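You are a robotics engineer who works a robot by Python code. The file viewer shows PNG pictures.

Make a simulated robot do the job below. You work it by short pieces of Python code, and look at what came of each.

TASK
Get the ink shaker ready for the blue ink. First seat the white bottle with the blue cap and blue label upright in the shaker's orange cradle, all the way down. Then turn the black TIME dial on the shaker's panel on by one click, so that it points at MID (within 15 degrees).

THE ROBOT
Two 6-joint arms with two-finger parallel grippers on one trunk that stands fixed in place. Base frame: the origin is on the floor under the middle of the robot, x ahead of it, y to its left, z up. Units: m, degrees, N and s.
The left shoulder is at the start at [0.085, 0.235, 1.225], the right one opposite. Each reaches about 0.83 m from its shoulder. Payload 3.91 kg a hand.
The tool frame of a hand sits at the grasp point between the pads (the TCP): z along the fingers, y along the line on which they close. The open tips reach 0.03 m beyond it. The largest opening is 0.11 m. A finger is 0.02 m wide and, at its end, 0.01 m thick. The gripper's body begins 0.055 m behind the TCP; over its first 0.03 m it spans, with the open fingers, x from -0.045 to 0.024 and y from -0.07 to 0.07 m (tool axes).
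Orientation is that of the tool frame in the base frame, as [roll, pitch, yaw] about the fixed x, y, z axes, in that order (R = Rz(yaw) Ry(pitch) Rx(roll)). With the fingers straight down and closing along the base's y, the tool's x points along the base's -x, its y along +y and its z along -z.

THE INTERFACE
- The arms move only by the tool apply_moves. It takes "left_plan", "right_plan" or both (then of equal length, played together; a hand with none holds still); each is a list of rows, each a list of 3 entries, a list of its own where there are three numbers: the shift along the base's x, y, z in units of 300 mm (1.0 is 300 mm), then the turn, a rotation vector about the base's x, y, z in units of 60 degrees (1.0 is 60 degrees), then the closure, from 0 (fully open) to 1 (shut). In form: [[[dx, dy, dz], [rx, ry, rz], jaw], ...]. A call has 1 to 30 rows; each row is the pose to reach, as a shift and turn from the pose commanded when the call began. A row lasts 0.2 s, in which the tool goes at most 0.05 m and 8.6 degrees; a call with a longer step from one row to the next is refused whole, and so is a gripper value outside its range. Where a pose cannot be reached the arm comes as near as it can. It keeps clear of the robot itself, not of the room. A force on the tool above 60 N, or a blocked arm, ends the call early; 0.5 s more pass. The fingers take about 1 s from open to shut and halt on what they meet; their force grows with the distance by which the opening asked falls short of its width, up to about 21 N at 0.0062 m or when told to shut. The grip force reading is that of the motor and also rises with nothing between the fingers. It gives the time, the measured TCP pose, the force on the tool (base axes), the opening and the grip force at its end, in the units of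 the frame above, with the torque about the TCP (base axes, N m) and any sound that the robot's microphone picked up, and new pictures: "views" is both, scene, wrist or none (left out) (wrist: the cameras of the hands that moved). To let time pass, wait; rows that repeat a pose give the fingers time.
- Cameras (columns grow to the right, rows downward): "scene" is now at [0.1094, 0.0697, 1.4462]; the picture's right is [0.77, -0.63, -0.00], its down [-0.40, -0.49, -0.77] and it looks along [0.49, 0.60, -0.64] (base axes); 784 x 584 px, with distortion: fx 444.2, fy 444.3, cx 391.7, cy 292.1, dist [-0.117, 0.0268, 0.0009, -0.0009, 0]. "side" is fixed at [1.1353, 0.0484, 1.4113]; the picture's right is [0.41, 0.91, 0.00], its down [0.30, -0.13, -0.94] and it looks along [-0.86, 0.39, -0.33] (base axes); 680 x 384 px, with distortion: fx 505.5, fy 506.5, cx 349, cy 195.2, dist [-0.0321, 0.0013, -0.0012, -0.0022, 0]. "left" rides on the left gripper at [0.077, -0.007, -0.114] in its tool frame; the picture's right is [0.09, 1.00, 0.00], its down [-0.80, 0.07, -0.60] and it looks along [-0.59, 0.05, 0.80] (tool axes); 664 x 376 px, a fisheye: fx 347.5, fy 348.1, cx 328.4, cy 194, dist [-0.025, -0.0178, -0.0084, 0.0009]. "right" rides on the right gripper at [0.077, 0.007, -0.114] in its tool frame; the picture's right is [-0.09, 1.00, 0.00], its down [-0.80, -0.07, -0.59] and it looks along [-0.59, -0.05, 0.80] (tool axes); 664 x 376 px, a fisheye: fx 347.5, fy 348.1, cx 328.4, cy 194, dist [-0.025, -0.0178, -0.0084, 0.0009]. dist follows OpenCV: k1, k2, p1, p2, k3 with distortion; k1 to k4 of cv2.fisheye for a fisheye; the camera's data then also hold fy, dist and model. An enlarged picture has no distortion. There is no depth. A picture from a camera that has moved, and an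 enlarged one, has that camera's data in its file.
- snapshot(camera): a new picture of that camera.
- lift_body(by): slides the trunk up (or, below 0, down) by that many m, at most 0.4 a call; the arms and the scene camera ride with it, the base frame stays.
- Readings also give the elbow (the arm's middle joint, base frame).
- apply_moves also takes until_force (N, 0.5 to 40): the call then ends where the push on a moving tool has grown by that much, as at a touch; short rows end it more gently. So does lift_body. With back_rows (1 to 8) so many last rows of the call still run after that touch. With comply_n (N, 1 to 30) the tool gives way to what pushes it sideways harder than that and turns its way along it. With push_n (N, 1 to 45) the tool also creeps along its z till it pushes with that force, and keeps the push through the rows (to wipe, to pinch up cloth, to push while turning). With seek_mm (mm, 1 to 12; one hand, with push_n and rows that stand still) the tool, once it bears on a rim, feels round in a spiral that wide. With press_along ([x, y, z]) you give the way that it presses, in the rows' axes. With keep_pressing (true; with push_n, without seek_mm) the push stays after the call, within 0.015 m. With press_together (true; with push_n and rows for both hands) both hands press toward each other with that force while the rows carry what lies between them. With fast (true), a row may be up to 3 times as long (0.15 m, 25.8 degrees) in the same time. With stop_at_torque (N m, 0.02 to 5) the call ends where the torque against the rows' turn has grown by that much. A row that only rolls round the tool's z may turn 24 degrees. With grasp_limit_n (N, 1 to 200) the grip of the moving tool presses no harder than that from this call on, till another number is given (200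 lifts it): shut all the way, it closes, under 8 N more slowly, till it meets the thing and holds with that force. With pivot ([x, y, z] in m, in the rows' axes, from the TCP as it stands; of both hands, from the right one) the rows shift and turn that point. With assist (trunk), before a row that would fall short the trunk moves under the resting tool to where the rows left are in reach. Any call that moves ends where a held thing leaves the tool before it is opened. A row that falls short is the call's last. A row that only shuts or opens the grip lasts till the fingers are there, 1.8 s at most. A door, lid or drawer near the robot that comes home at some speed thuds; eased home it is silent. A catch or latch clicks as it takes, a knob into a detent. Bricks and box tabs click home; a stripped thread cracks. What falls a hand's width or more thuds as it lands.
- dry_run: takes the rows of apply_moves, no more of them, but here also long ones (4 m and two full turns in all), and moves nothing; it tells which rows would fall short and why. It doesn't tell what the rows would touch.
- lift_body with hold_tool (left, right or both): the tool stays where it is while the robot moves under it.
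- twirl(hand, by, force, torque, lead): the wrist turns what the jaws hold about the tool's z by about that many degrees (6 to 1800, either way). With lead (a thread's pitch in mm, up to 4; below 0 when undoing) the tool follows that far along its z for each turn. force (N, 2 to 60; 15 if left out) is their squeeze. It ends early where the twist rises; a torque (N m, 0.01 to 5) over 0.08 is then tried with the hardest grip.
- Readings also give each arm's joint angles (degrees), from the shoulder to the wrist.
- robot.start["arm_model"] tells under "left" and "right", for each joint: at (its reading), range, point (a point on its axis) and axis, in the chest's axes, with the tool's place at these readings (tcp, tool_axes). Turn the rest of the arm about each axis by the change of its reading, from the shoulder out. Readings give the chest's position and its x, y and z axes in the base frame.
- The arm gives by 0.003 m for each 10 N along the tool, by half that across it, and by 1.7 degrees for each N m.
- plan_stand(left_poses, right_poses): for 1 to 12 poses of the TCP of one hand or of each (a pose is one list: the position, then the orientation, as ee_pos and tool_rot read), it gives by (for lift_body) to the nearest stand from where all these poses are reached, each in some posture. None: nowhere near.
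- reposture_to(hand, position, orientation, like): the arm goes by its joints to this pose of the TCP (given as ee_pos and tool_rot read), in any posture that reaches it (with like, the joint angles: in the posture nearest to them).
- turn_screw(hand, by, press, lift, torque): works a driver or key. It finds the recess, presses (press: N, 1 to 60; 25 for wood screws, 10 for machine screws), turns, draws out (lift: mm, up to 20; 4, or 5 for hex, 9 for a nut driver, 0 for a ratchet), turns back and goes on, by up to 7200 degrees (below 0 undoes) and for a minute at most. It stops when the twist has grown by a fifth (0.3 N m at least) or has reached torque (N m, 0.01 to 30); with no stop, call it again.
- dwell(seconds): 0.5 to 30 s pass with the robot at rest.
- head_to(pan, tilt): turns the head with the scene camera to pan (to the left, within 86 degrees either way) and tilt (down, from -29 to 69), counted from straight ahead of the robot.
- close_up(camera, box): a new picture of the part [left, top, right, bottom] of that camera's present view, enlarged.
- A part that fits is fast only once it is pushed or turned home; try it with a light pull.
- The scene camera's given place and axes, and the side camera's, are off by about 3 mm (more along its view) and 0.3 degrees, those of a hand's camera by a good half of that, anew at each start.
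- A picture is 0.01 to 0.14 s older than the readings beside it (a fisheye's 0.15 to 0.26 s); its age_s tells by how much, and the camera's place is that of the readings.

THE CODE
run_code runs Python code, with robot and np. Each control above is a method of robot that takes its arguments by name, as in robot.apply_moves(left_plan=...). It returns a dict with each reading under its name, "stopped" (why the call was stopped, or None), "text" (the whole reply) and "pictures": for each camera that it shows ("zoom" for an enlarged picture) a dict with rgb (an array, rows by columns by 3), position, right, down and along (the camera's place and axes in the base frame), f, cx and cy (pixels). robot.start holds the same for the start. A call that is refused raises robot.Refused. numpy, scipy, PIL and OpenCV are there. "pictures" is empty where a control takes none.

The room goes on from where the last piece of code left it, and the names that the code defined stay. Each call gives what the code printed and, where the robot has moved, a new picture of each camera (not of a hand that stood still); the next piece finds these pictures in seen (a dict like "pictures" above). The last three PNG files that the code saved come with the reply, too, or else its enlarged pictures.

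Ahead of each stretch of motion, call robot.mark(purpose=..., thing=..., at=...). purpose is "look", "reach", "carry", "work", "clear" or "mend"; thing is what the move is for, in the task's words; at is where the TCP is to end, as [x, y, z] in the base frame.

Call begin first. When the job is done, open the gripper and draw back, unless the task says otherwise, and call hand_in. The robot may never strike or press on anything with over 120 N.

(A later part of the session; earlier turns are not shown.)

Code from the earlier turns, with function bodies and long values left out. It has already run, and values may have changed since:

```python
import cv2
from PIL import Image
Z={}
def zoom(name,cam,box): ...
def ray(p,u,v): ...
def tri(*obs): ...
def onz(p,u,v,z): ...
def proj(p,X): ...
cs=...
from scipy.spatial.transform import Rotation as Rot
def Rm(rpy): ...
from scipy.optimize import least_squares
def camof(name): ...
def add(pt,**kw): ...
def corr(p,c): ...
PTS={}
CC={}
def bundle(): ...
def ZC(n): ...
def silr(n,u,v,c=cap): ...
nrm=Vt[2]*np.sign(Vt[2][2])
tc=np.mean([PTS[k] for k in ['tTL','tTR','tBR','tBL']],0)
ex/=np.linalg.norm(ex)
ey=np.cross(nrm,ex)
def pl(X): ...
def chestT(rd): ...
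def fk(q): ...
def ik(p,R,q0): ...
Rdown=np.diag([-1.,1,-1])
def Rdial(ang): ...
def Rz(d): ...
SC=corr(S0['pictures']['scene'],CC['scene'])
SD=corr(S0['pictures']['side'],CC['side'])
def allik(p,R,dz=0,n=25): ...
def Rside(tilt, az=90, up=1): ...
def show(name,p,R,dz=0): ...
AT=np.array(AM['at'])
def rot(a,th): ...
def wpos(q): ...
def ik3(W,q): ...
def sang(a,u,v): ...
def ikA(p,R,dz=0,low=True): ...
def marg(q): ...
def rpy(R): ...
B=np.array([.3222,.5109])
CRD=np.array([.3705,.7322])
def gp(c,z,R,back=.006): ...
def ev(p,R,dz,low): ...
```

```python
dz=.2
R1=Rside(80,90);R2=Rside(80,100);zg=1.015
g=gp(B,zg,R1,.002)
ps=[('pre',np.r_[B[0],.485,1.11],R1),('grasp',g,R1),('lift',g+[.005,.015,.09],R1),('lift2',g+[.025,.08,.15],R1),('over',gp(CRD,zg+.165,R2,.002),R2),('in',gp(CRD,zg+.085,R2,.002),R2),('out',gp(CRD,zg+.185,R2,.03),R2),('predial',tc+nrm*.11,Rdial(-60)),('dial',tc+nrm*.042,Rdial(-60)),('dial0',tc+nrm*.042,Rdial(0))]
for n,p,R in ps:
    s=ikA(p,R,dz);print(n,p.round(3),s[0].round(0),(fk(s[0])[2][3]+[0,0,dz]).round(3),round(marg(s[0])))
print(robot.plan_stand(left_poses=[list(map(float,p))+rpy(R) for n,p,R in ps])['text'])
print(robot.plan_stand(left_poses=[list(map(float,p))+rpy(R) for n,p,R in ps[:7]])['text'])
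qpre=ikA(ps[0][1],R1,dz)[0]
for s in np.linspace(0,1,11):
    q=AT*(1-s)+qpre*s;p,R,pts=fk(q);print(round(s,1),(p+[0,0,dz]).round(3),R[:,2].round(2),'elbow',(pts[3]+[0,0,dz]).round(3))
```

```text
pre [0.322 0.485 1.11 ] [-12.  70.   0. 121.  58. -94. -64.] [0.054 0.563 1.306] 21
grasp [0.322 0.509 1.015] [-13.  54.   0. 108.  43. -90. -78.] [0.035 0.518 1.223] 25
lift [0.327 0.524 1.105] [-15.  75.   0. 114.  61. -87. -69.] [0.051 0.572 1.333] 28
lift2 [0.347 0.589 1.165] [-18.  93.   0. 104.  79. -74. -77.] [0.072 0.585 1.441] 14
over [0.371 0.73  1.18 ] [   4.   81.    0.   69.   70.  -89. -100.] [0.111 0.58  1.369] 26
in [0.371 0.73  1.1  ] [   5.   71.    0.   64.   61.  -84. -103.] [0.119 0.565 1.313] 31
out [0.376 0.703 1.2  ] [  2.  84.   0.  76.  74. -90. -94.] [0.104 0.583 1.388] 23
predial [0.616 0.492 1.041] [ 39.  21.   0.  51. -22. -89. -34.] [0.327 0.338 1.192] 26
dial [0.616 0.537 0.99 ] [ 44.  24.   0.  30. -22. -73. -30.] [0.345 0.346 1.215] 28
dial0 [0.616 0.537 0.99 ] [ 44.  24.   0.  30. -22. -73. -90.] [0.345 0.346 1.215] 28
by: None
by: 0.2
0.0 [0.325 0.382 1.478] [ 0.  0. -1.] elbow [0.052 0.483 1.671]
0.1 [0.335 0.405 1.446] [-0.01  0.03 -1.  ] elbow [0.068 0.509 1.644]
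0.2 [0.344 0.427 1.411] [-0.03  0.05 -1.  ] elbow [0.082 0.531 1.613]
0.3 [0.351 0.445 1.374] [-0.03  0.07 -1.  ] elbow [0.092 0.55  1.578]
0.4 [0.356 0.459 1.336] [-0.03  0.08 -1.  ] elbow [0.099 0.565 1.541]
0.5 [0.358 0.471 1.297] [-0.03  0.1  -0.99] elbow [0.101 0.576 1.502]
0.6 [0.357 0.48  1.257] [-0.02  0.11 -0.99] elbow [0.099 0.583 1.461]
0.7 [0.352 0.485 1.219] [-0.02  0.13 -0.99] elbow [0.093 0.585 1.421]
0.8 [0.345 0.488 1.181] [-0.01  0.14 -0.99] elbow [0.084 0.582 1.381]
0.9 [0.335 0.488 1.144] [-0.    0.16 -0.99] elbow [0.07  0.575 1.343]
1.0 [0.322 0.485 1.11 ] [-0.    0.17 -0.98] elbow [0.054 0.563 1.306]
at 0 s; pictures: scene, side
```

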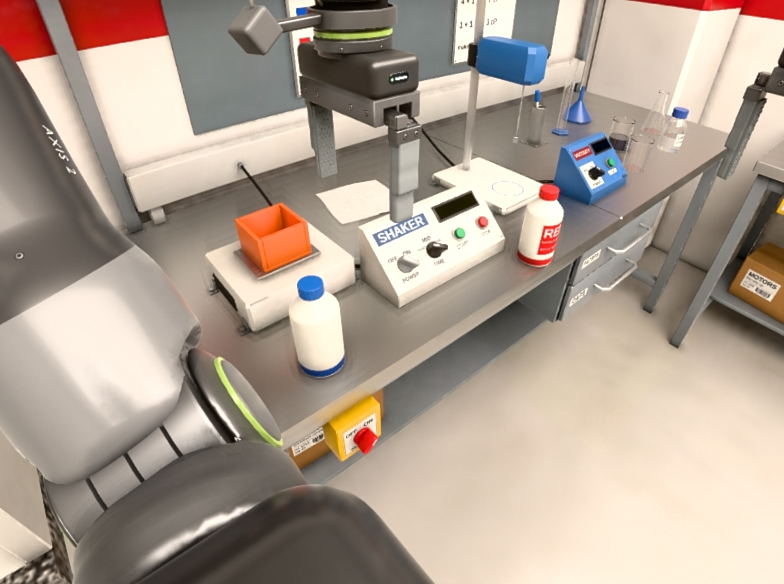

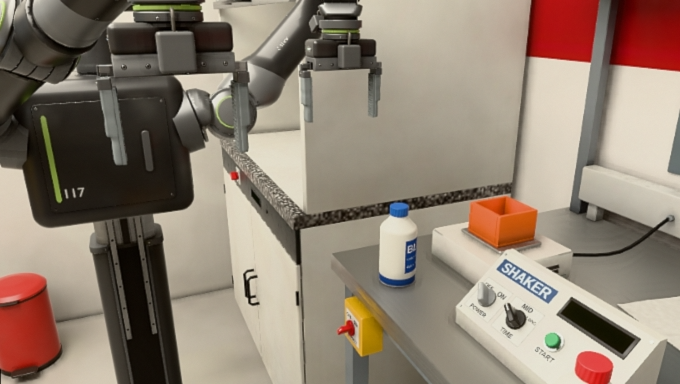

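```python
def PS(l): return robot.plan_stand(left_poses=[list(map(float,p))+rpy(R) for n,p,R in l])['text']
print('dial',PS(ps[7:]))
for x in ps[7:]: print(x[0],PS([x]),'| with grasp',PS([x,ps[1]]),'| with all',PS([x]+ps[:7]))
print('cradle+dial',PS(ps[4:]))
```

```text
dial by: 0.0
predial by: 0.0 | with grasp by: 0.1 | with all by: 0.2
dial by: -0.1 | with grasp by: 0.1 | with all by: None
dial0 by: -0.1 | with grasp by: 0.1 | with all by: None
cradle+dial by: 0.0
at 0 s; pictures: scene, side
```

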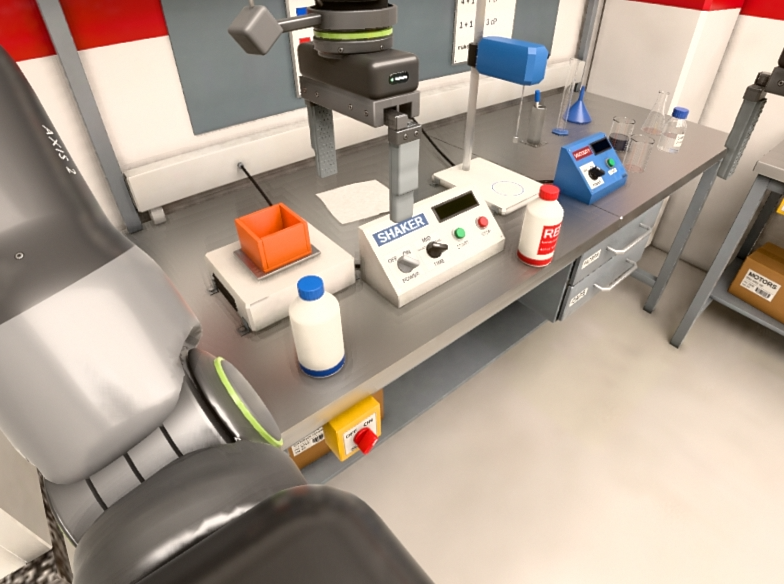

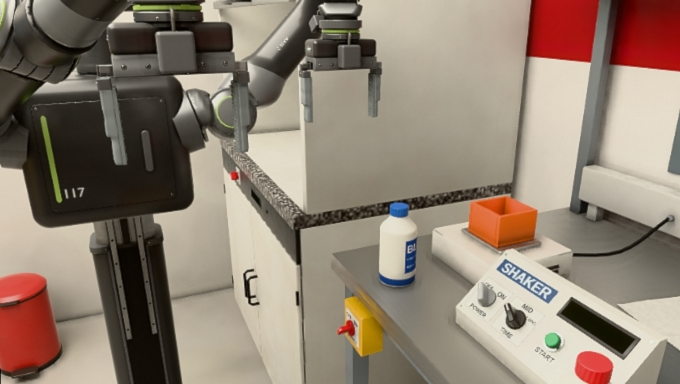

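```python
robot.mark(purpose='reach',thing='white bottle with the blue cap',at=[float(x) for x in g])
r=robot.lift_body(by=0.2);print(r['text'])
if not r['stopped']:
    r=robot.reposture_to(hand='left',position=[float(x) for x in ps[0][1]],orientation=rpy(R1),like=[float(x) for x in qpre]);print(r['text'])
last=r
```

```text
t: 2.9
left_ee_pos: [0.3308, 0.387, 1.474]
left_tool_rot: [-179.9, -0.2, 180.0]
left_force: [-0.2, -0.2, -0.6]
left_wrist_torque: [0.03, 0.01, 0.04]
left_grip_width: 0.1101
left_finger_force: 0.1
left_joint angles: [17.1, 134.4, 0.0, 117.7, 137.2, -86.4, 23.6]
left_elbow: [0.0555, 0.4869, 1.67]
right_ee_pos: [0.6004, 0.0948, 1.5036]
right_tool_rot: [-179.8, -0.2, 180.0]
right_force: [0.6, 0.3, -0.1]
right_wrist_torque: [-0.02, 0.02, 0.01]
right_grip_width: 0.1101
right_finger_force: 0.0
right_joint angles: [119.7, -8.5, 0.0, 5.4, 27.2, -115.1, 34.0]
right_elbow: [0.3641, -0.0534, 1.5906]
trunk travel left (down, up): [-0.92, 0.02]
chest position: [0.0059, 0.0044, 1.4265]
chest axes: [[1.0, 0.0, -0.0039], [0.0, 1.0, -0.0028], [0.0039, 0.0028, 1.0]]
head pan, tilt: [50.6, 39.3]
t: 6.3
left_ee_pos: [0.3228, 0.4853, 1.1107]
left_tool_rot: [-179.7, -9.9, 90.0]
left_force: [-0.7, -1.0, 0.3]
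left_wrist_torque: [-0.02, 0.0, -0.03]
left_grip_width: 0.1101
left_finger_force: 0.0
left_joint angles: [-12.9, 70.8, 0.0, 122.5, 58.6, -94.0, -62.8]
left_elbow: [0.0521, 0.5691, 1.3093]
right_ee_pos: [0.5986, 0.0948, 1.5066]
right_tool_rot: [-179.9, -0.2, 180.0]
right_force: [0.1, 0.6, 0.3]
right_wrist_torque: [-0.02, 0.01, 0.03]
right_grip_width: 0.1101
right_finger_force: 0.1
right_joint angles: [119.4, -8.4, 0.0, 6.5, 27.2, -115.8, 34.3]
right_elbow: [0.3658, -0.0529, 1.5879]
trunk travel left (down, up): [-0.92, 0.02]
chest position: [0.0057, 0.0046, 1.4259]
chest axes: [[1.0, 0.0, -0.0035], [0.0, 1.0, -0.0029], [0.0035, 0.0029, 1.0]]
head pan, tilt: [50.6, 39.3]
at 6 s; pictures: scene, right, left, side
```

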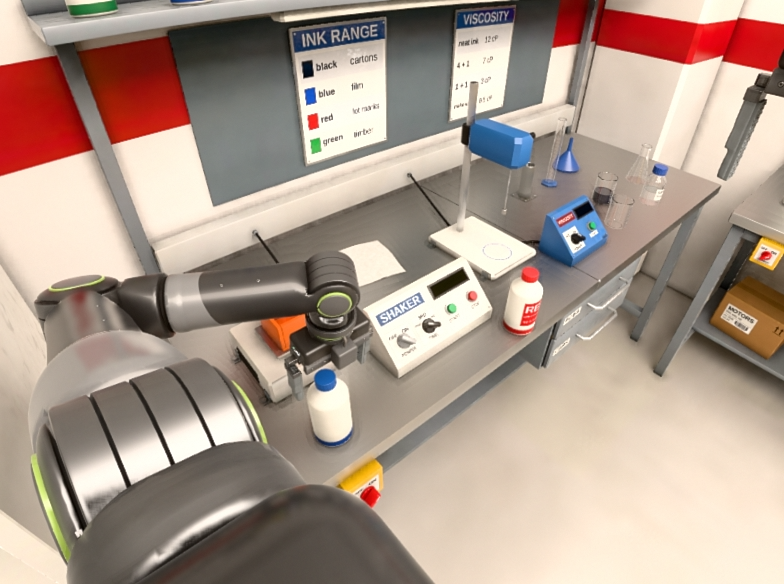

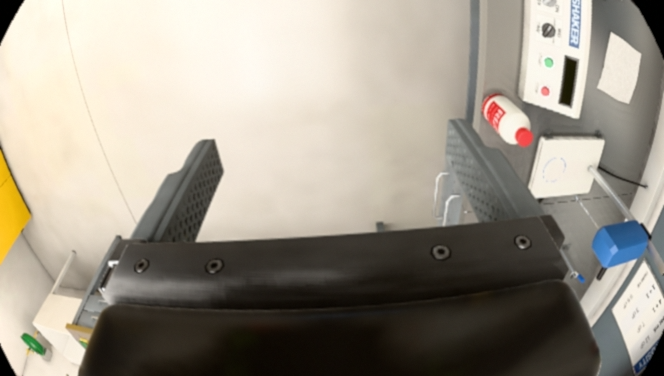

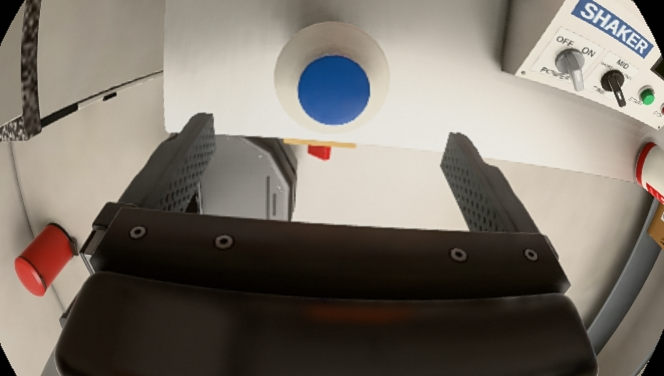

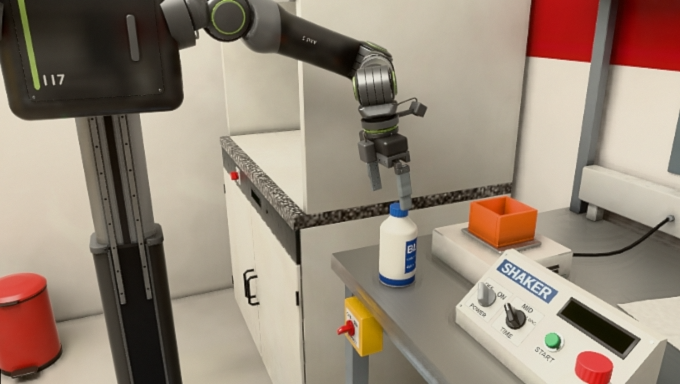

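```python
zoom('l_b2','left',[255,5,415,145]);zoom('s_sh','scene',[0,0,300,110]);zoom('l_p2','left',[500,0,664,140])
print('cap predicted',proj(ZC('l_b2'),PTS['cap']))
SC2=corr(seen['scene'],CC['scene'])
print('board corner',tri((SC,195,134),(SC2,214,205)))
print('post foot',tri((SC,140,222),(SD,578,210)))
for y in (.8,.85,.9):
    o,d=ray(SC2,46,45);print('shelf corner if y',y,o+d*(y-o[1])/d[1])
for y in (1.0,1.05,1.1):
    o,d=ray(SC2,66,47);print('post top if y',y,o+d*(y-o[1])/d[1])
im=Z['l_b2']['rgb'].astype(int);m=((im[...,2]-im[...,0])>40).astype(np.uint8)
c=max(cv2.findContours(m,cv2.RETR_EXTERNAL,cv2.CHAIN_APPROX_NONE)[0],key=len)[:,0]
W=np.array([onz(ZC('l_b2'),u,v,1.0605) for u,v in c[::5]])
s=least_squares(lambda x:np.linalg.norm(W[:,:2]-x[:2],axis=1)-x[2],[.32,.51,.018]);print('cap circle',s.x,np.std(s.fun))
```

```text
cap predicted [[323.2363 412.9755]]
board corner (array([0.4051, 1.2064, 1.0687]), [0.3, 0.3])
post foot (array([0.2052, 1.1517, 0.914 ]), [3.3, 3.3])
shelf corner if y 0.8 [0.1428 0.8    1.5647]
shelf corner if y 0.85 [0.1451 0.85   1.559 ]
shelf corner if y 0.9 [0.1475 0.9    1.5534]
post top if y 1.0 [0.1795 1.     1.5344]
post top if y 1.05 [0.1833 1.05   1.5283]
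post top if y 1.1 [0.1872 1.1    1.5223]
cap circle [0.3226 0.5084 0.0183] 5.1830093469062456e-05
at 6 s; pictures: 045_zoom.png, 046_zoom.png, 047_zoom.png
```

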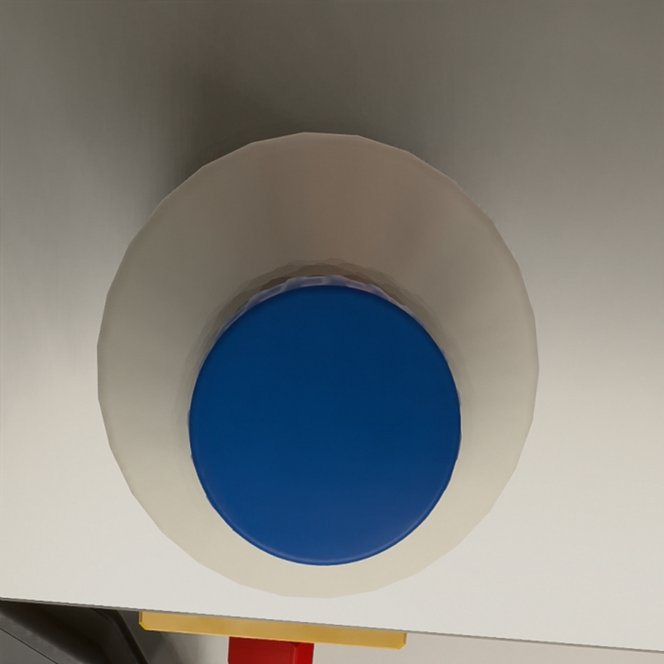

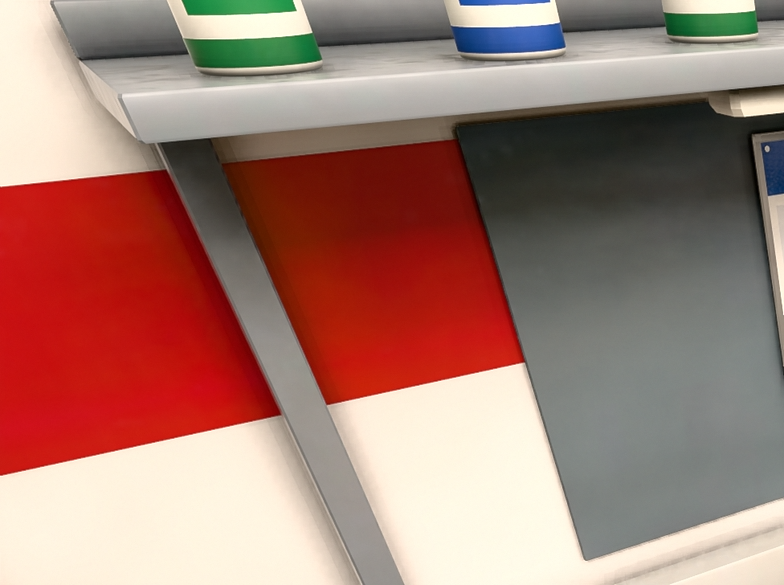

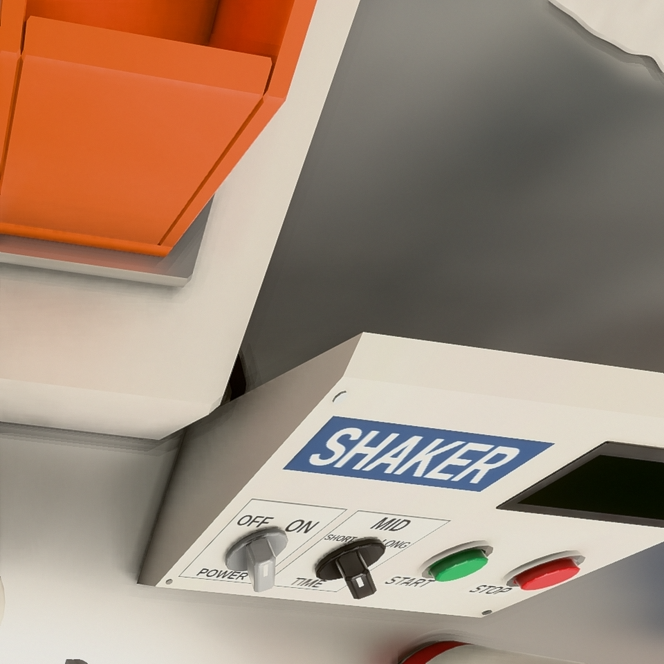

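```python
uv=proj(ZC('l_b2'),[s.x[0],s.x[1],1.0605])[0];add('cap',l_b2=(uv[0],uv[1],3))
for k,a in dict(tTL=(355,509),tTR=(450,519),pTL=(254,499),pTR=(342,508),shBL=(283,469),shBR=(478,491),dispBL=(497,510),screw=(169,581)).items():
    print(k,proj(ZC('l_p2'),PTS[k])[0],a);add(k,l_p2=a+(1.5,))
print(proj(ZC('l_p2'),PTS['c+-']),proj(ZC('l_p2'),PTS['cb+-']))
add('c+-',l_p2=(284,98,5));add('cb+-',l_p2=(168,258,4))
bundle()
cr=np.mean([PTS['c'+k] for k in cs],0);print('cradle',cr)
CMD=[np.array(ps[0][1],float),R1.copy()]
def rows(path,jaw):
    p0,R0=CMD;js=jaw if hasattr(jaw,'__len__') else [jaw]*len(path)
    return [[((np.array(p)-p0)/.3).tolist(),(np.degrees(Rot.from_matrix(R@R0.T).as_rotvec())/60).tolist(),float(j)] for (p,R),j in zip(path,js)]
def slerp(Ra,Rb,s): return Rot.from_rotvec(s*Rot.from_matrix(Rb@Ra.T).as_rotvec()).as_matrix()@Ra
def ease(n): t=np.linspace(0,1,n+1)[1:];return (1-np.cos(np.pi*t))/2
def bez(Pp,s):
    Pp=[np.array(p,float) for p in Pp]
    while len(Pp)>1: Pp=[a*(1-s)+b*s for a,b in zip(Pp[:-1],Pp[1:])]
    return Pp[0]
def curve(Pp,Ra,Rb,n):
    ss=np.linspace(0,1,300);pts=np.array([bez(Pp,s) for s in ss]);L=np.r_[0,np.cumsum(np.linalg.norm(np.diff(pts,axis=0),axis=1))]
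    return [(bez(Pp,np.interp(e*L[-1],L,ss)),slerp(Ra,Rb,e)) for e in ease(n)]
B=PTS['cap'][:2].copy();CRD=cr[:2].copy()
g=gp(B,1.015,R1,.002)
down=curve([CMD[0],g+[0,-.004,.05],g],R1,R1,7)
over=gp(CRD,1.015+.165,R2,.002)
carry=curve([g,g+[0,0,.17],g+[.03,.07,.19],over+[0,-.05,.012],over],R1,R2,16)
for p,R in carry: print((p-g).round(3),end=' ')
print(robot.dry_run(left_plan=rows(down+carry+[(over-[0,0,.04],R2),(over-[0,0,.08],R2)],0))['text'])
```

```text
tTL [354.6499 507.4742] (355, 509)
tTR [445.7734 517.7837] (450, 519)
pTL [249.8676 495.6758] (254, 499)
pTR [343.6182 506.1387] (342, 508)
shBL [279.8646 465.8442] (283, 469)
shBR [474.3852 488.0946] (478, 491)
dispBL [491.2204 505.1868] (497, 510)
screw [167.785  578.5487] (169, 581)
[[281.5898  97.5494]] [[164.7321 253.1703]]
chi2 56.52345301261647 127 finger [ 0.0006  0.0003 -0.0003]
scene [ 0.3663  3.0914 -3.173 ] [-0.2742 -0.0457  0.0798]
side [-4.7923  1.6648 -0.1081] [-0.0144 -0.2963  0.0261]
left [-0.8697  2.8022  2.3917] [-0.0251 -0.1887 -0.0034]
right [-1.0686  2.1888  1.3629] [-0.1067 -0.1452  0.1766]
c++ [0.4184 0.7781 1.044 ] [0.9441 1.5245 1.476 ]
c+- [0.4185 0.6819 1.0444] [0.847  1.18   1.3551]
c-+ [0.3235 0.7781 1.0431] [0.8754 1.6269 1.5459]
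c-- [0.3232 0.6819 1.0438] [0.7945 1.3632 1.457 ]
cap [0.3223 0.5089 1.0623] [0.3432 0.3896 1.0814]
cb+- [0.4194 0.6818 0.9789] [1.0433 1.3738 1.7289]
cb-- [0.3229 0.6819 0.9786] [1.0291 1.7131 1.8613]
dispBL [0.6617 0.5939 0.9895] [0.9856 0.8206 1.1376]
ma [0.6027 0.5485 0.987 ] [0.9194 0.7775 1.1208]
mb [0.6131 0.5442 0.983 ] [0.9395 0.7781 1.1246]
pBL [0.5116 0.5386 0.9391] [0.7053 0.6297 1.1728]
pBR [0.5759 0.539  0.9386] [0.8337 0.6798 1.167 ]
pTL [0.5121 0.5868 0.9814] [0.7185 0.7207 1.1395]
pTR [0.5757 0.5869 0.9811] [0.8157 0.7121 1.1266]
screw [0.5079 0.5347 0.9346] [0.6953 0.5958 1.1854]
shBL [0.5133 0.6001 0.9933] [0.7252 0.7371 1.13  ]
shBR [0.6382 0.6004 0.9933] [0.9436 0.8084 1.1317]
tBL [0.5837 0.539  0.9387] [0.8493 0.6864 1.1669]
tBR [0.6477 0.5391 0.9386] [0.9911 0.8073 1.1871]
tTL [0.5836 0.5869 0.9811] [0.8309 0.7188 1.1271]
tTR [0.648  0.5869 0.9813] [0.9604 0.8019 1.1432]
cradle [0.3709 0.73   1.0438]
[0.    0.    0.003] [0.    0.    0.013] [0.    0.001 0.029] [0.001 0.003 0.051] [0.003 0.007 0.076] [0.006 0.016 0.105] [0.011 0.032 0.133] [0.019 0.055 0.155] [0.027 0.085 0.169] [0.035 0.116 0.175] [0.04  0.145 0.176] [0.045 0.171 0.174] [0.047 0.193 0.171] [0.049 0.208 0.168] [0.049 0.218 0.166] [0.049 0.221 0.165] every row is in reach
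at 6 s; pictures: scene, side
```

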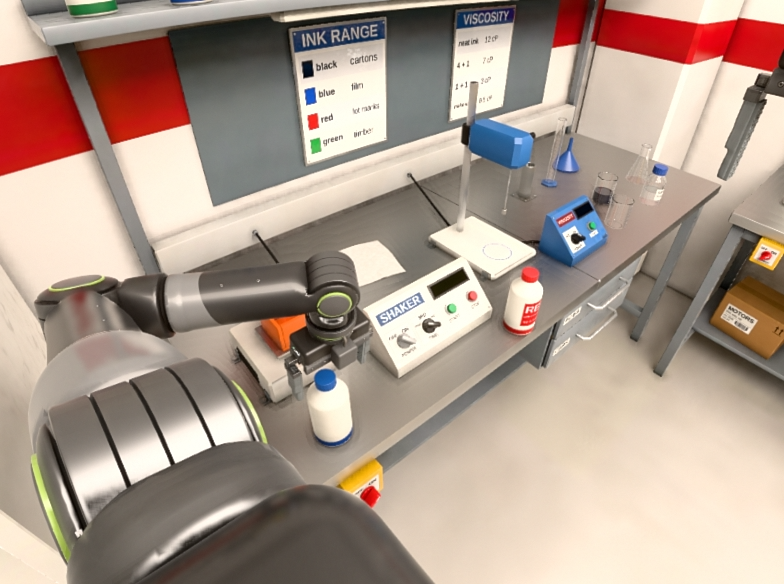

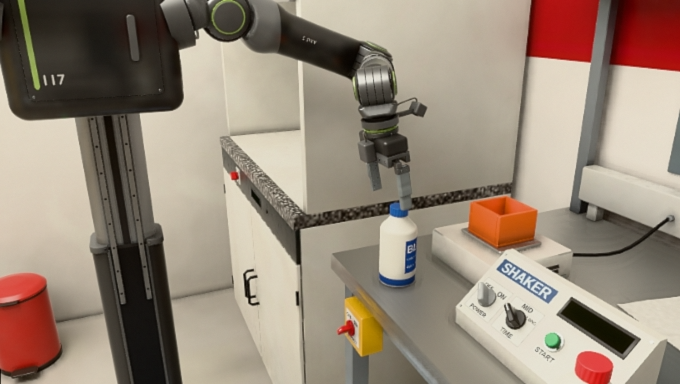

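```python
def go(path,jaw,**kw):
    global last
    r=robot.apply_moves(left_plan=rows(path,jaw),**kw);last=r
    if not r['stopped']: CMD[0]=np.array(path[-1][0],float);CMD[1]=path[-1][1].copy()
    print('\n'.join(l for l in r['text'].split('\n') if not l.startswith('right_') and not l.startswith('head') and not l.startswith('chest axes')))
    return r
g=gp(B,1.016,R1,.003)
down=curve([CMD[0],g+[0,-.004,.05],g],R1,R1,7)
robot.mark(purpose='reach',thing='white bottle with the blue cap',at=[float(x) for x in g])
r=go(down+[(g,R1),(g,R1)],[0]*8+[1])
```

```text
t: 9.4
left_ee_pos: [0.3207, 0.5062, 1.0186]
left_tool_rot: [-179.8, -9.9, 89.9]
left_force: [1.5, -0.2, 0.7]
left_mean force: [0.74, -0.08, -0.04]
left_wrist_torque: [0.03, -0.03, 0.0]
left_grip_width: 0.0739
left_finger_force: 21.0
left_joint angles: [-13.9, 54.5, 0.0, 110.4, 42.9, -91.0, -76.8]
left_elbow: [0.0328, 0.5217, 1.2262]
left joints allow a turn about the tool's z of: [90.0, -250.0]
trunk travel left (down, up): [-0.92, 0.02]
chest position: [0.0062, 0.0043, 1.4259]
at 9 s; pictures: scene, left, side
```

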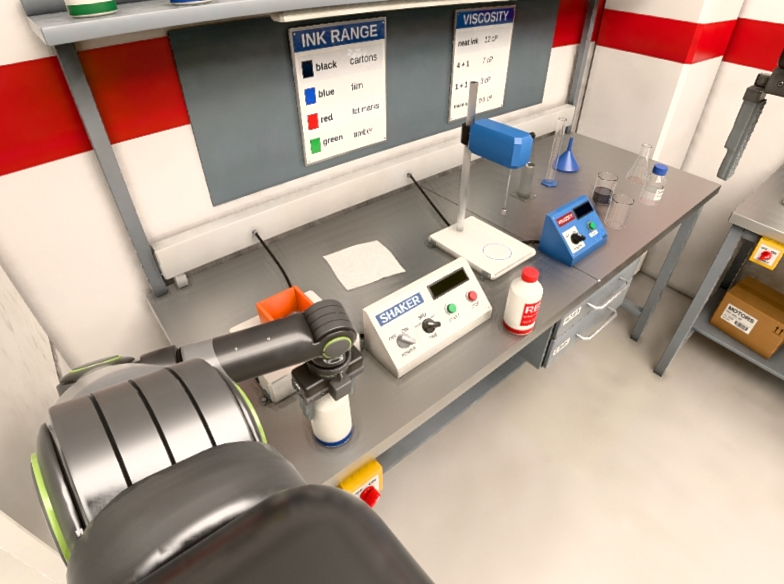

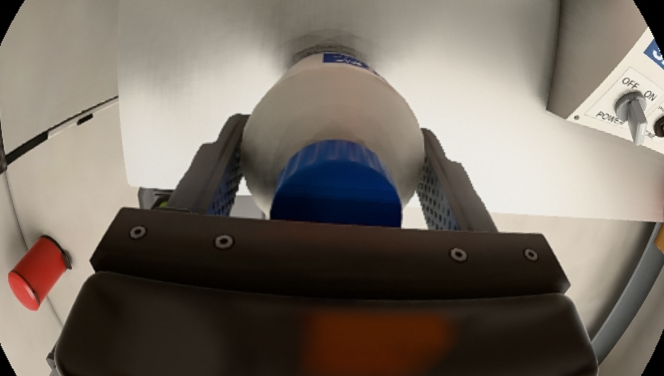

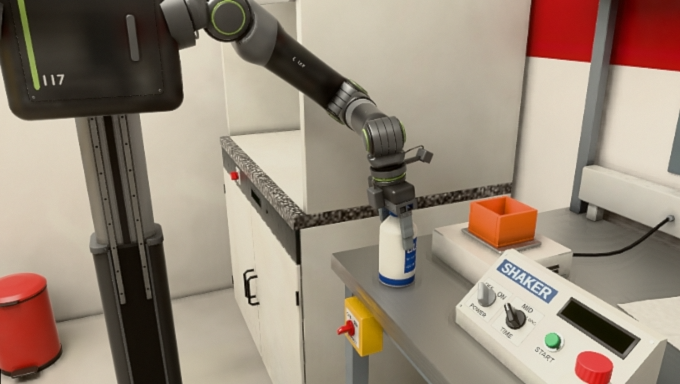

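```python
over=gp(CRD,1.016+.163,R2,.003)
carry=curve([g,g+[0,0,.16],g+[.03,.07,.18],over+[0,-.05,.008],over],R1,R2,17)
robot.mark(purpose='carry',thing='white bottle with the blue cap into the orange cradle',at=[float(x) for x in over-[0,0,.078]])
r=go(carry,1)
print(over)
zoom('d_c2','side',[440,130,570,260]);zoom('s_c2','scene',[235,240,345,360])
```

```text
t: 14.2
left_ee_pos: [0.371, 0.7284, 1.1788]
left_tool_rot: [-179.9, -9.9, 100.0]
left_force: [-0.4, -0.1, -5.8]
left_wrist_torque: [-0.01, 0.01, -0.02]
left_grip_width: 0.0738
left_finger_force: 20.3
left_joint angles: [0.5, 82.9, 0.0, 72.1, 72.9, -86.8, -97.2]
left_elbow: [0.1016, 0.5829, 1.3823]
left joints allow a turn about the tool's z of: [70.0, -270.0]
trunk travel left (down, up): [-0.92, 0.02]
chest position: [0.0065, 0.0058, 1.4264]
[0.3714 0.727  1.179 ]
at 14 s; pictures: scene, left, side, 053_zoom.png, 054_zoom.png
```

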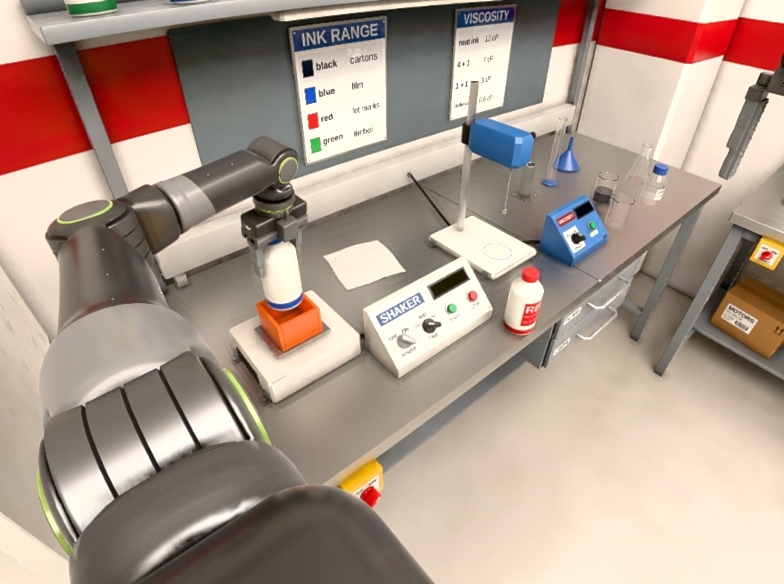

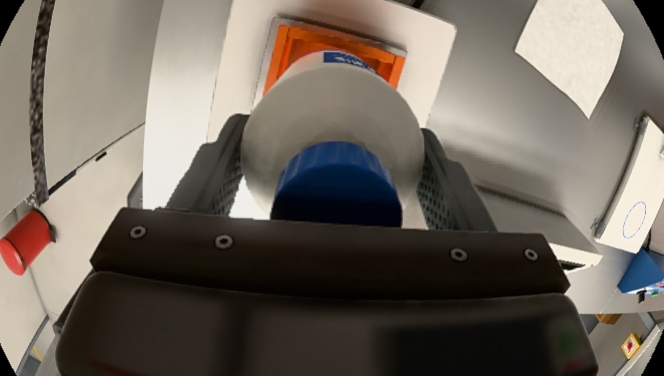

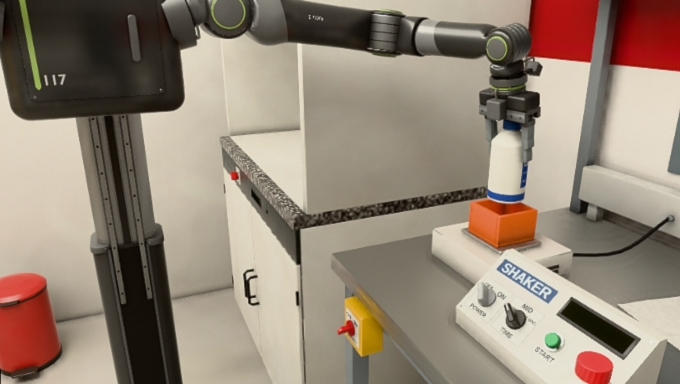

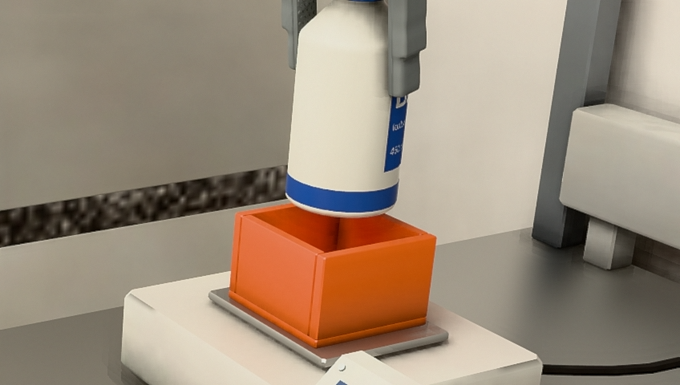

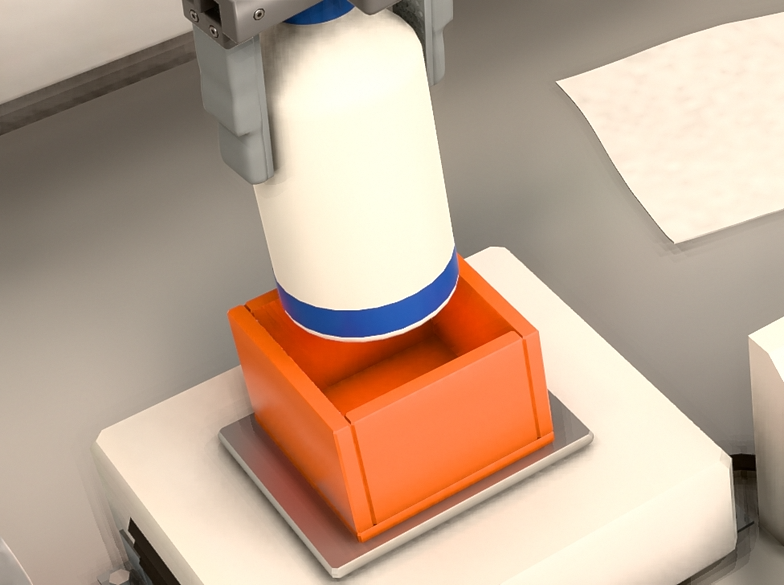

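```python
def axis_plane(n,a,b):
    o,d1=ray(ZC(n),*a);_,d2=ray(ZC(n),*b)
    h1=d1[:2]/np.linalg.norm(d1[:2]);h2=d2[:2]/np.linalg.norm(d2[:2]);h=h1+h2;h/=np.linalg.norm(h);nn=np.array([h[1],-h[0]]);return nn,nn@o[:2]
n1,c1=axis_plane('d_c2',(286,185),(398,188));n2,c2=axis_plane('s_c2',(279,293),(458,262))
bb=np.linalg.solve([n1,n2],[c1,c2]);print('bottle low',bb)
n1,c1=axis_plane('d_c2',(296,70),(405,125));n2,c2=axis_plane('s_c2',(254,186),(432,105));print('bottle up',np.linalg.solve([n1,n2],[c1,c2]))
a=tri((ZC('d_c2'),235,214),(ZC('s_c2'),335,432));b=tri((ZC('d_c2'),326,257),(ZC('s_c2'),539,331));print(a,b)
print(onz(ZC('d_c2'),437,237,a[0][2]),onz(ZC('s_c2'),227,311,a[0][2]))
print('cradle centre',(a[0]+b[0])/2+[0,.048,0])
zoom('l_c2','left',[245,5,425,125])
im=Z['l_c2']['rgb'].copy()
for w in (.048,.04):
    cv2.polylines(im,[np.round(proj(ZC('l_c2'),[cr+[sx*w,sy*w,0] for sx,sy in((1,1),(1,-1),(-1,-1),(-1,1))])*16).astype(np.int32)],True,(0,255,0),1,cv2.LINE_AA,4)
Image.fromarray(im).save('l_c2.png')
```

```text
bottle low [0.371  0.7327]
bottle up [0.3712 0.732 ]
(array([0.3234, 0.6813, 1.0438]), [0.3, 0.3]) (array([0.4194, 0.6817, 1.0446]), [0.9, 0.9])
[0.4182 0.7788 1.0438] [0.3231 0.7772 1.0438]
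cradle centre [0.3714 0.7295 1.0442]
at 14 s; pictures: l_c2.png
```

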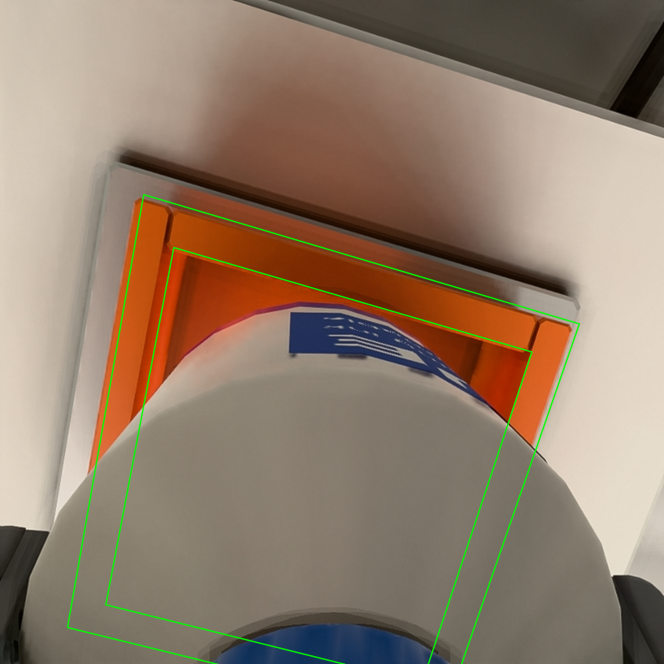

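```python
p0=CMD[0].copy();sh=np.array([0,-.003,0])
path=[(p0+sh*.7-[0,0,.003],R2),(p0+sh-[0,0,.007],R2)]+[(p0+sh-[0,0,d],R2) for d in (.012,.02,.03,.04,.05,.06,.066,.07,.073,.076,.079,.082,.085)]
r=go(path,1,until_force=7)
zoom('d_c3','side',[440,150,570,260])
```

```text
t: 18.7
left_ee_pos: [0.371, 0.7241, 1.1026]
left_tool_rot: [-180.0, -9.9, 100.0]
left_force: [0.5, 0.4, -4.2]
left_wrist_torque: [-0.02, -0.02, -0.02]
left_grip_width: 0.0738
left_finger_force: 20.8
left_joint angles: [2.1, 72.7, 0.0, 68.4, 63.0, -83.7, -99.2]
left_elbow: [0.1107, 0.5706, 1.3218]
left joints allow a turn about the tool's z of: [70.0, -270.0]
trunk travel left (down, up): [-0.921, 0.019]
chest position: [0.0065, 0.0058, 1.4263]
stopped in row 15 (left hand): the force on the tool changed by as much as was asked; the commanded pose now lies on the row's line, as far along as the tool got
at 19 s; pictures: scene, left, side, 058_zoom.png
```

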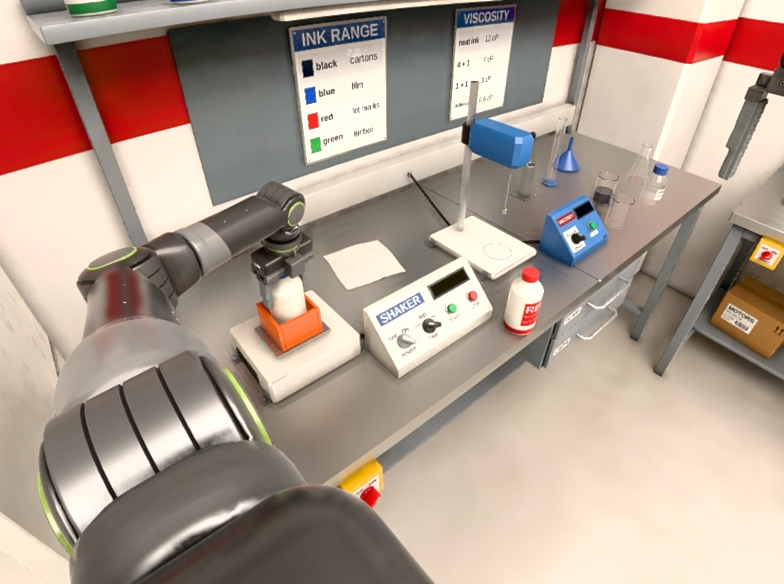

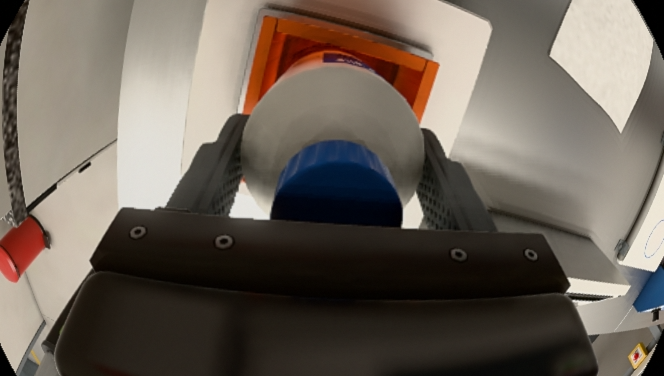

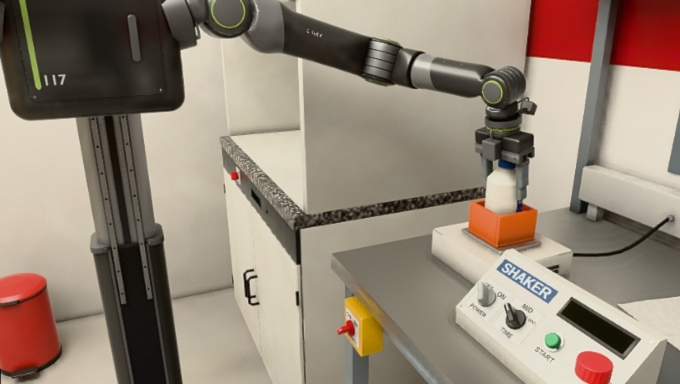

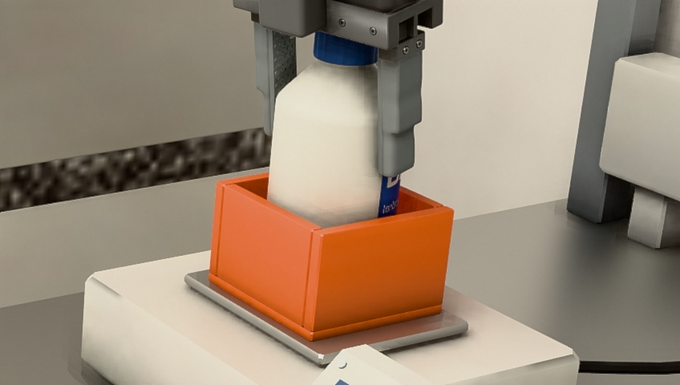

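```python
CMD[0]=np.array([p0[0],p0[1]-.003,last['left_ee_pos'][2]])
def panel():
    global nrm,tc,ex,ey
    pp=np.array([PTS[k] for k in ['tTL','tTR','tBR','tBL','pTL','pTR','pBR','pBL','shBL','shBR','dispBL']])
    U,S_,Vt=np.linalg.svd(pp-pp.mean(0));nrm=Vt[2]*np.sign(Vt[2][2])
    tc=np.mean([PTS[k] for k in ['tTL','tTR','tBR','tBL']],0)
    ex=np.array([1.,0,0]);ex-=nrm*(ex@nrm);ex/=np.linalg.norm(ex);ey=np.cross(nrm,ex)
    print('tc',tc,'n',nrm,pl(PTS['ma']),pl(PTS['mb']))
panel()
pin=CMD[0].copy();pre=tc+nrm*.095
allp=curve([pin,pin+[.005,-.02,.14],pin+[.06,-.17,.15],pre+nrm*.06+[-.02,0,.03],pre],R2,R2,20)
rr=np.clip((np.arange(1,21)-6)/13,0,1);rr=(1-np.cos(np.pi*rr))/2
outp=[(p,slerp(R2,Rdial(-60),e)) for (p,_),e in zip(allp,rr)]
for p,R in outp:
    q=ikA(p,R,.2)[0];print(p.round(3),q.round(0))
gd=tc+nrm*.042
print(robot.dry_run(left_plan=rows(outp+[(tc+nrm*.07,Rdial(-60)),(gd,Rdial(-60))]+[(gd,Rdial(a)) for a in (-45,-30,-15,0,5)],0))['text'])
```

```text
tc [0.6158 0.563  0.9599] n [-0.0012 -0.6661  0.7459] [-0.013   0.0072  0.0299] [-0.0026  0.0013  0.0298]
[0.372 0.724 1.106] [   4.   72.    0.   66.   62.  -85. -101.]
[0.372 0.722 1.114] [   4.   73.    0.   67.   63.  -85. -100.]
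[0.373 0.718 1.128] [  4.  74.   0.  69.  64. -86. -99.]
[0.376 0.711 1.146] [  3.  76.   0.  71.  66. -88. -97.]
[0.381 0.699 1.166] [  3.  78.   0.  75.  68. -90. -94.]
[0.39  0.68  1.185] [  5.  79.   0.  79.  69. -93. -90.]
[0.405 0.654 1.198] [  8.  78.   0.  83.  67. -97. -85.]
[0.424 0.626 1.202] [  13.   74.    0.   87.   62. -102.  -80.]
[0.447 0.597 1.198] [  17.   68.    0.   90.   54. -107.  -74.]
[0.471 0.571 1.188] [  21.   60.    0.   91.   44. -111.  -69.]
[0.495 0.547 1.172] [  24.   52.    0.   91.   32. -113.  -66.]
[0.52  0.528 1.154] [  27.   44.    0.   89.   19. -113.  -63.]
[0.543 0.512 1.133] [  29.   37.    0.   85.    8. -110.  -60.]
[0.564 0.501 1.111] [  31.   31.    0.   79.   -2. -106.  -56.]
[0.582 0.494 1.09 ] [  33.   27.    0.   73.  -10. -102.  -50.]
[0.596 0.492 1.07 ] [ 35.  24.   0.  66. -15. -97. -44.]
[0.606 0.492 1.054] [ 37.  23.   0.  59. -19. -93. -39.]
[0.612 0.495 1.041] [ 38.  22.   0.  53. -21. -89. -35.]
[0.615 0.498 1.033] [ 39.  22.   0.  50. -22. -87. -34.]
[0.616 0.5   1.031] [ 40.  22.   0.  49. -22. -86. -34.]
every row is in reach
at 19 s; pictures: scene, side
```

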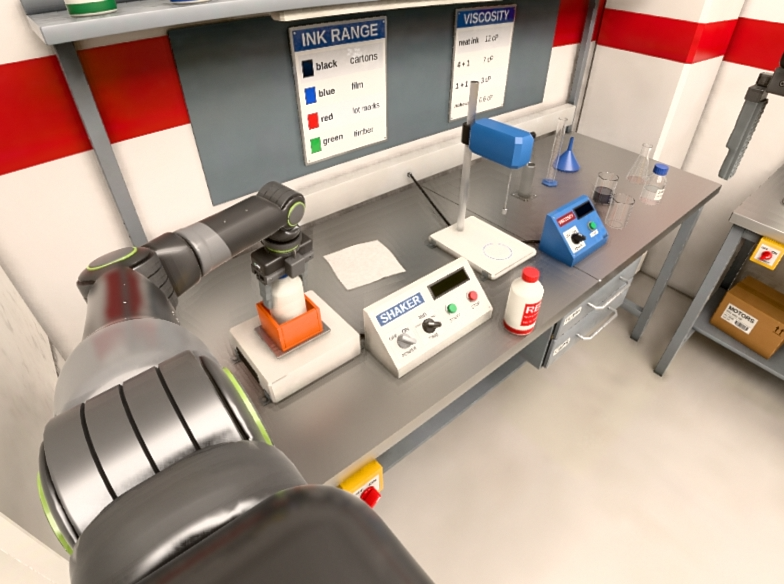

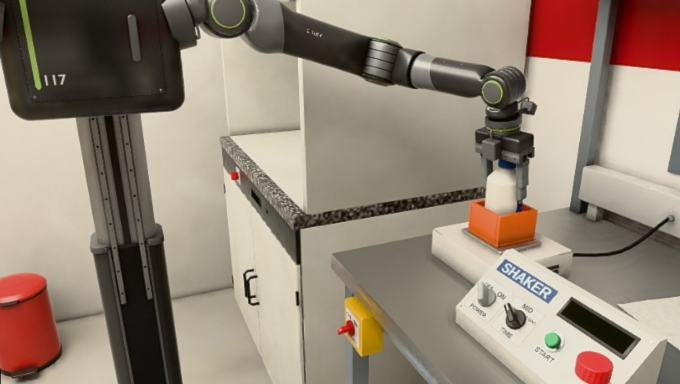

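```python
pc_=pin+[.012,-.045,.088]
up=curve([pin,pin+[.002,-.008,.06],pc_],R2,R2,6)
robot.mark(purpose='clear',thing='white bottle with the blue cap',at=[float(x) for x in pc_])
r=go([(pin,R2)]+up,0)
if not r['stopped'] and r['left_grip_width']>.1:
    n=17
    allp=curve([pc_,pc_+[.04,-.11,.02],pre+nrm*.06+[-.03,0,.02],pre],R2,R2,n)
    rr=np.clip((np.arange(1,n+1)-2)/(n-2),0,1);rr=(1-np.cos(np.pi*rr))/2
    outp=[(p,slerp(R2,Rdial(-60),e)) for (p,_),e in zip(allp,rr)]
    jaws=[.62*float(np.clip((i-5)/7,0,1)) for i in range(n)]
    d=robot.dry_run(left_plan=rows(outp,jaws))['text'];print(d)
    if 'every row is in reach' in d:
        robot.mark(purpose='reach',thing='black TIME dial',at=[float(x) for x in gd])
        r=go(outp,jaws)
        zoom('l_k','left',[250,40,410,200]);zoom('d_c4','side',[440,140,570,260]);zoom('s_c4','scene',[235,240,345,360])
```

```text
t: 21.2
left_ee_pos: [0.382, 0.6787, 1.1886]
left_tool_rot: [-179.9, -9.9, 99.9]
left_force: [0.2, 0.5, -0.5]
left_wrist_torque: [0.01, 0.02, 0.03]
left_grip_width: 0.1095
left_finger_force: 0.1
left_joint angles: [-0.5, 84.0, 0.0, 82.4, 74.0, -89.1, -87.5]
left_elbow: [0.1007, 0.5818, 1.3884]
left joints allow a turn about the tool's z of: [80.0, -260.0]
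trunk travel left (down, up): [-0.921, 0.019]
chest position: [0.0063, 0.005, 1.4257]
every row is in reach
t: 25.4
left_ee_pos: [0.6146, 0.4988, 1.0305]
left_tool_rot: [142.4, -19.3, 156.4]
left_force: [-0.3, 0.0, -0.2]
left_wrist_torque: [0.03, 0.01, 0.01]
left_grip_width: 0.0413
left_finger_force: 0.0
left_joint angles: [37.7, 21.7, 0.0, 52.7, -21.4, -88.0, -34.2]
left_elbow: [0.3187, 0.343, 1.1874]
left joints allow a turn about the tool's z of: [130.0, -200.0]
trunk travel left (down, up): [-0.921, 0.019]
chest position: [0.0066, 0.0017, 1.4254]
at 25 s; pictures: scene, left, side, 065_zoom.png, 066_zoom.png, 067_zoom.png
```

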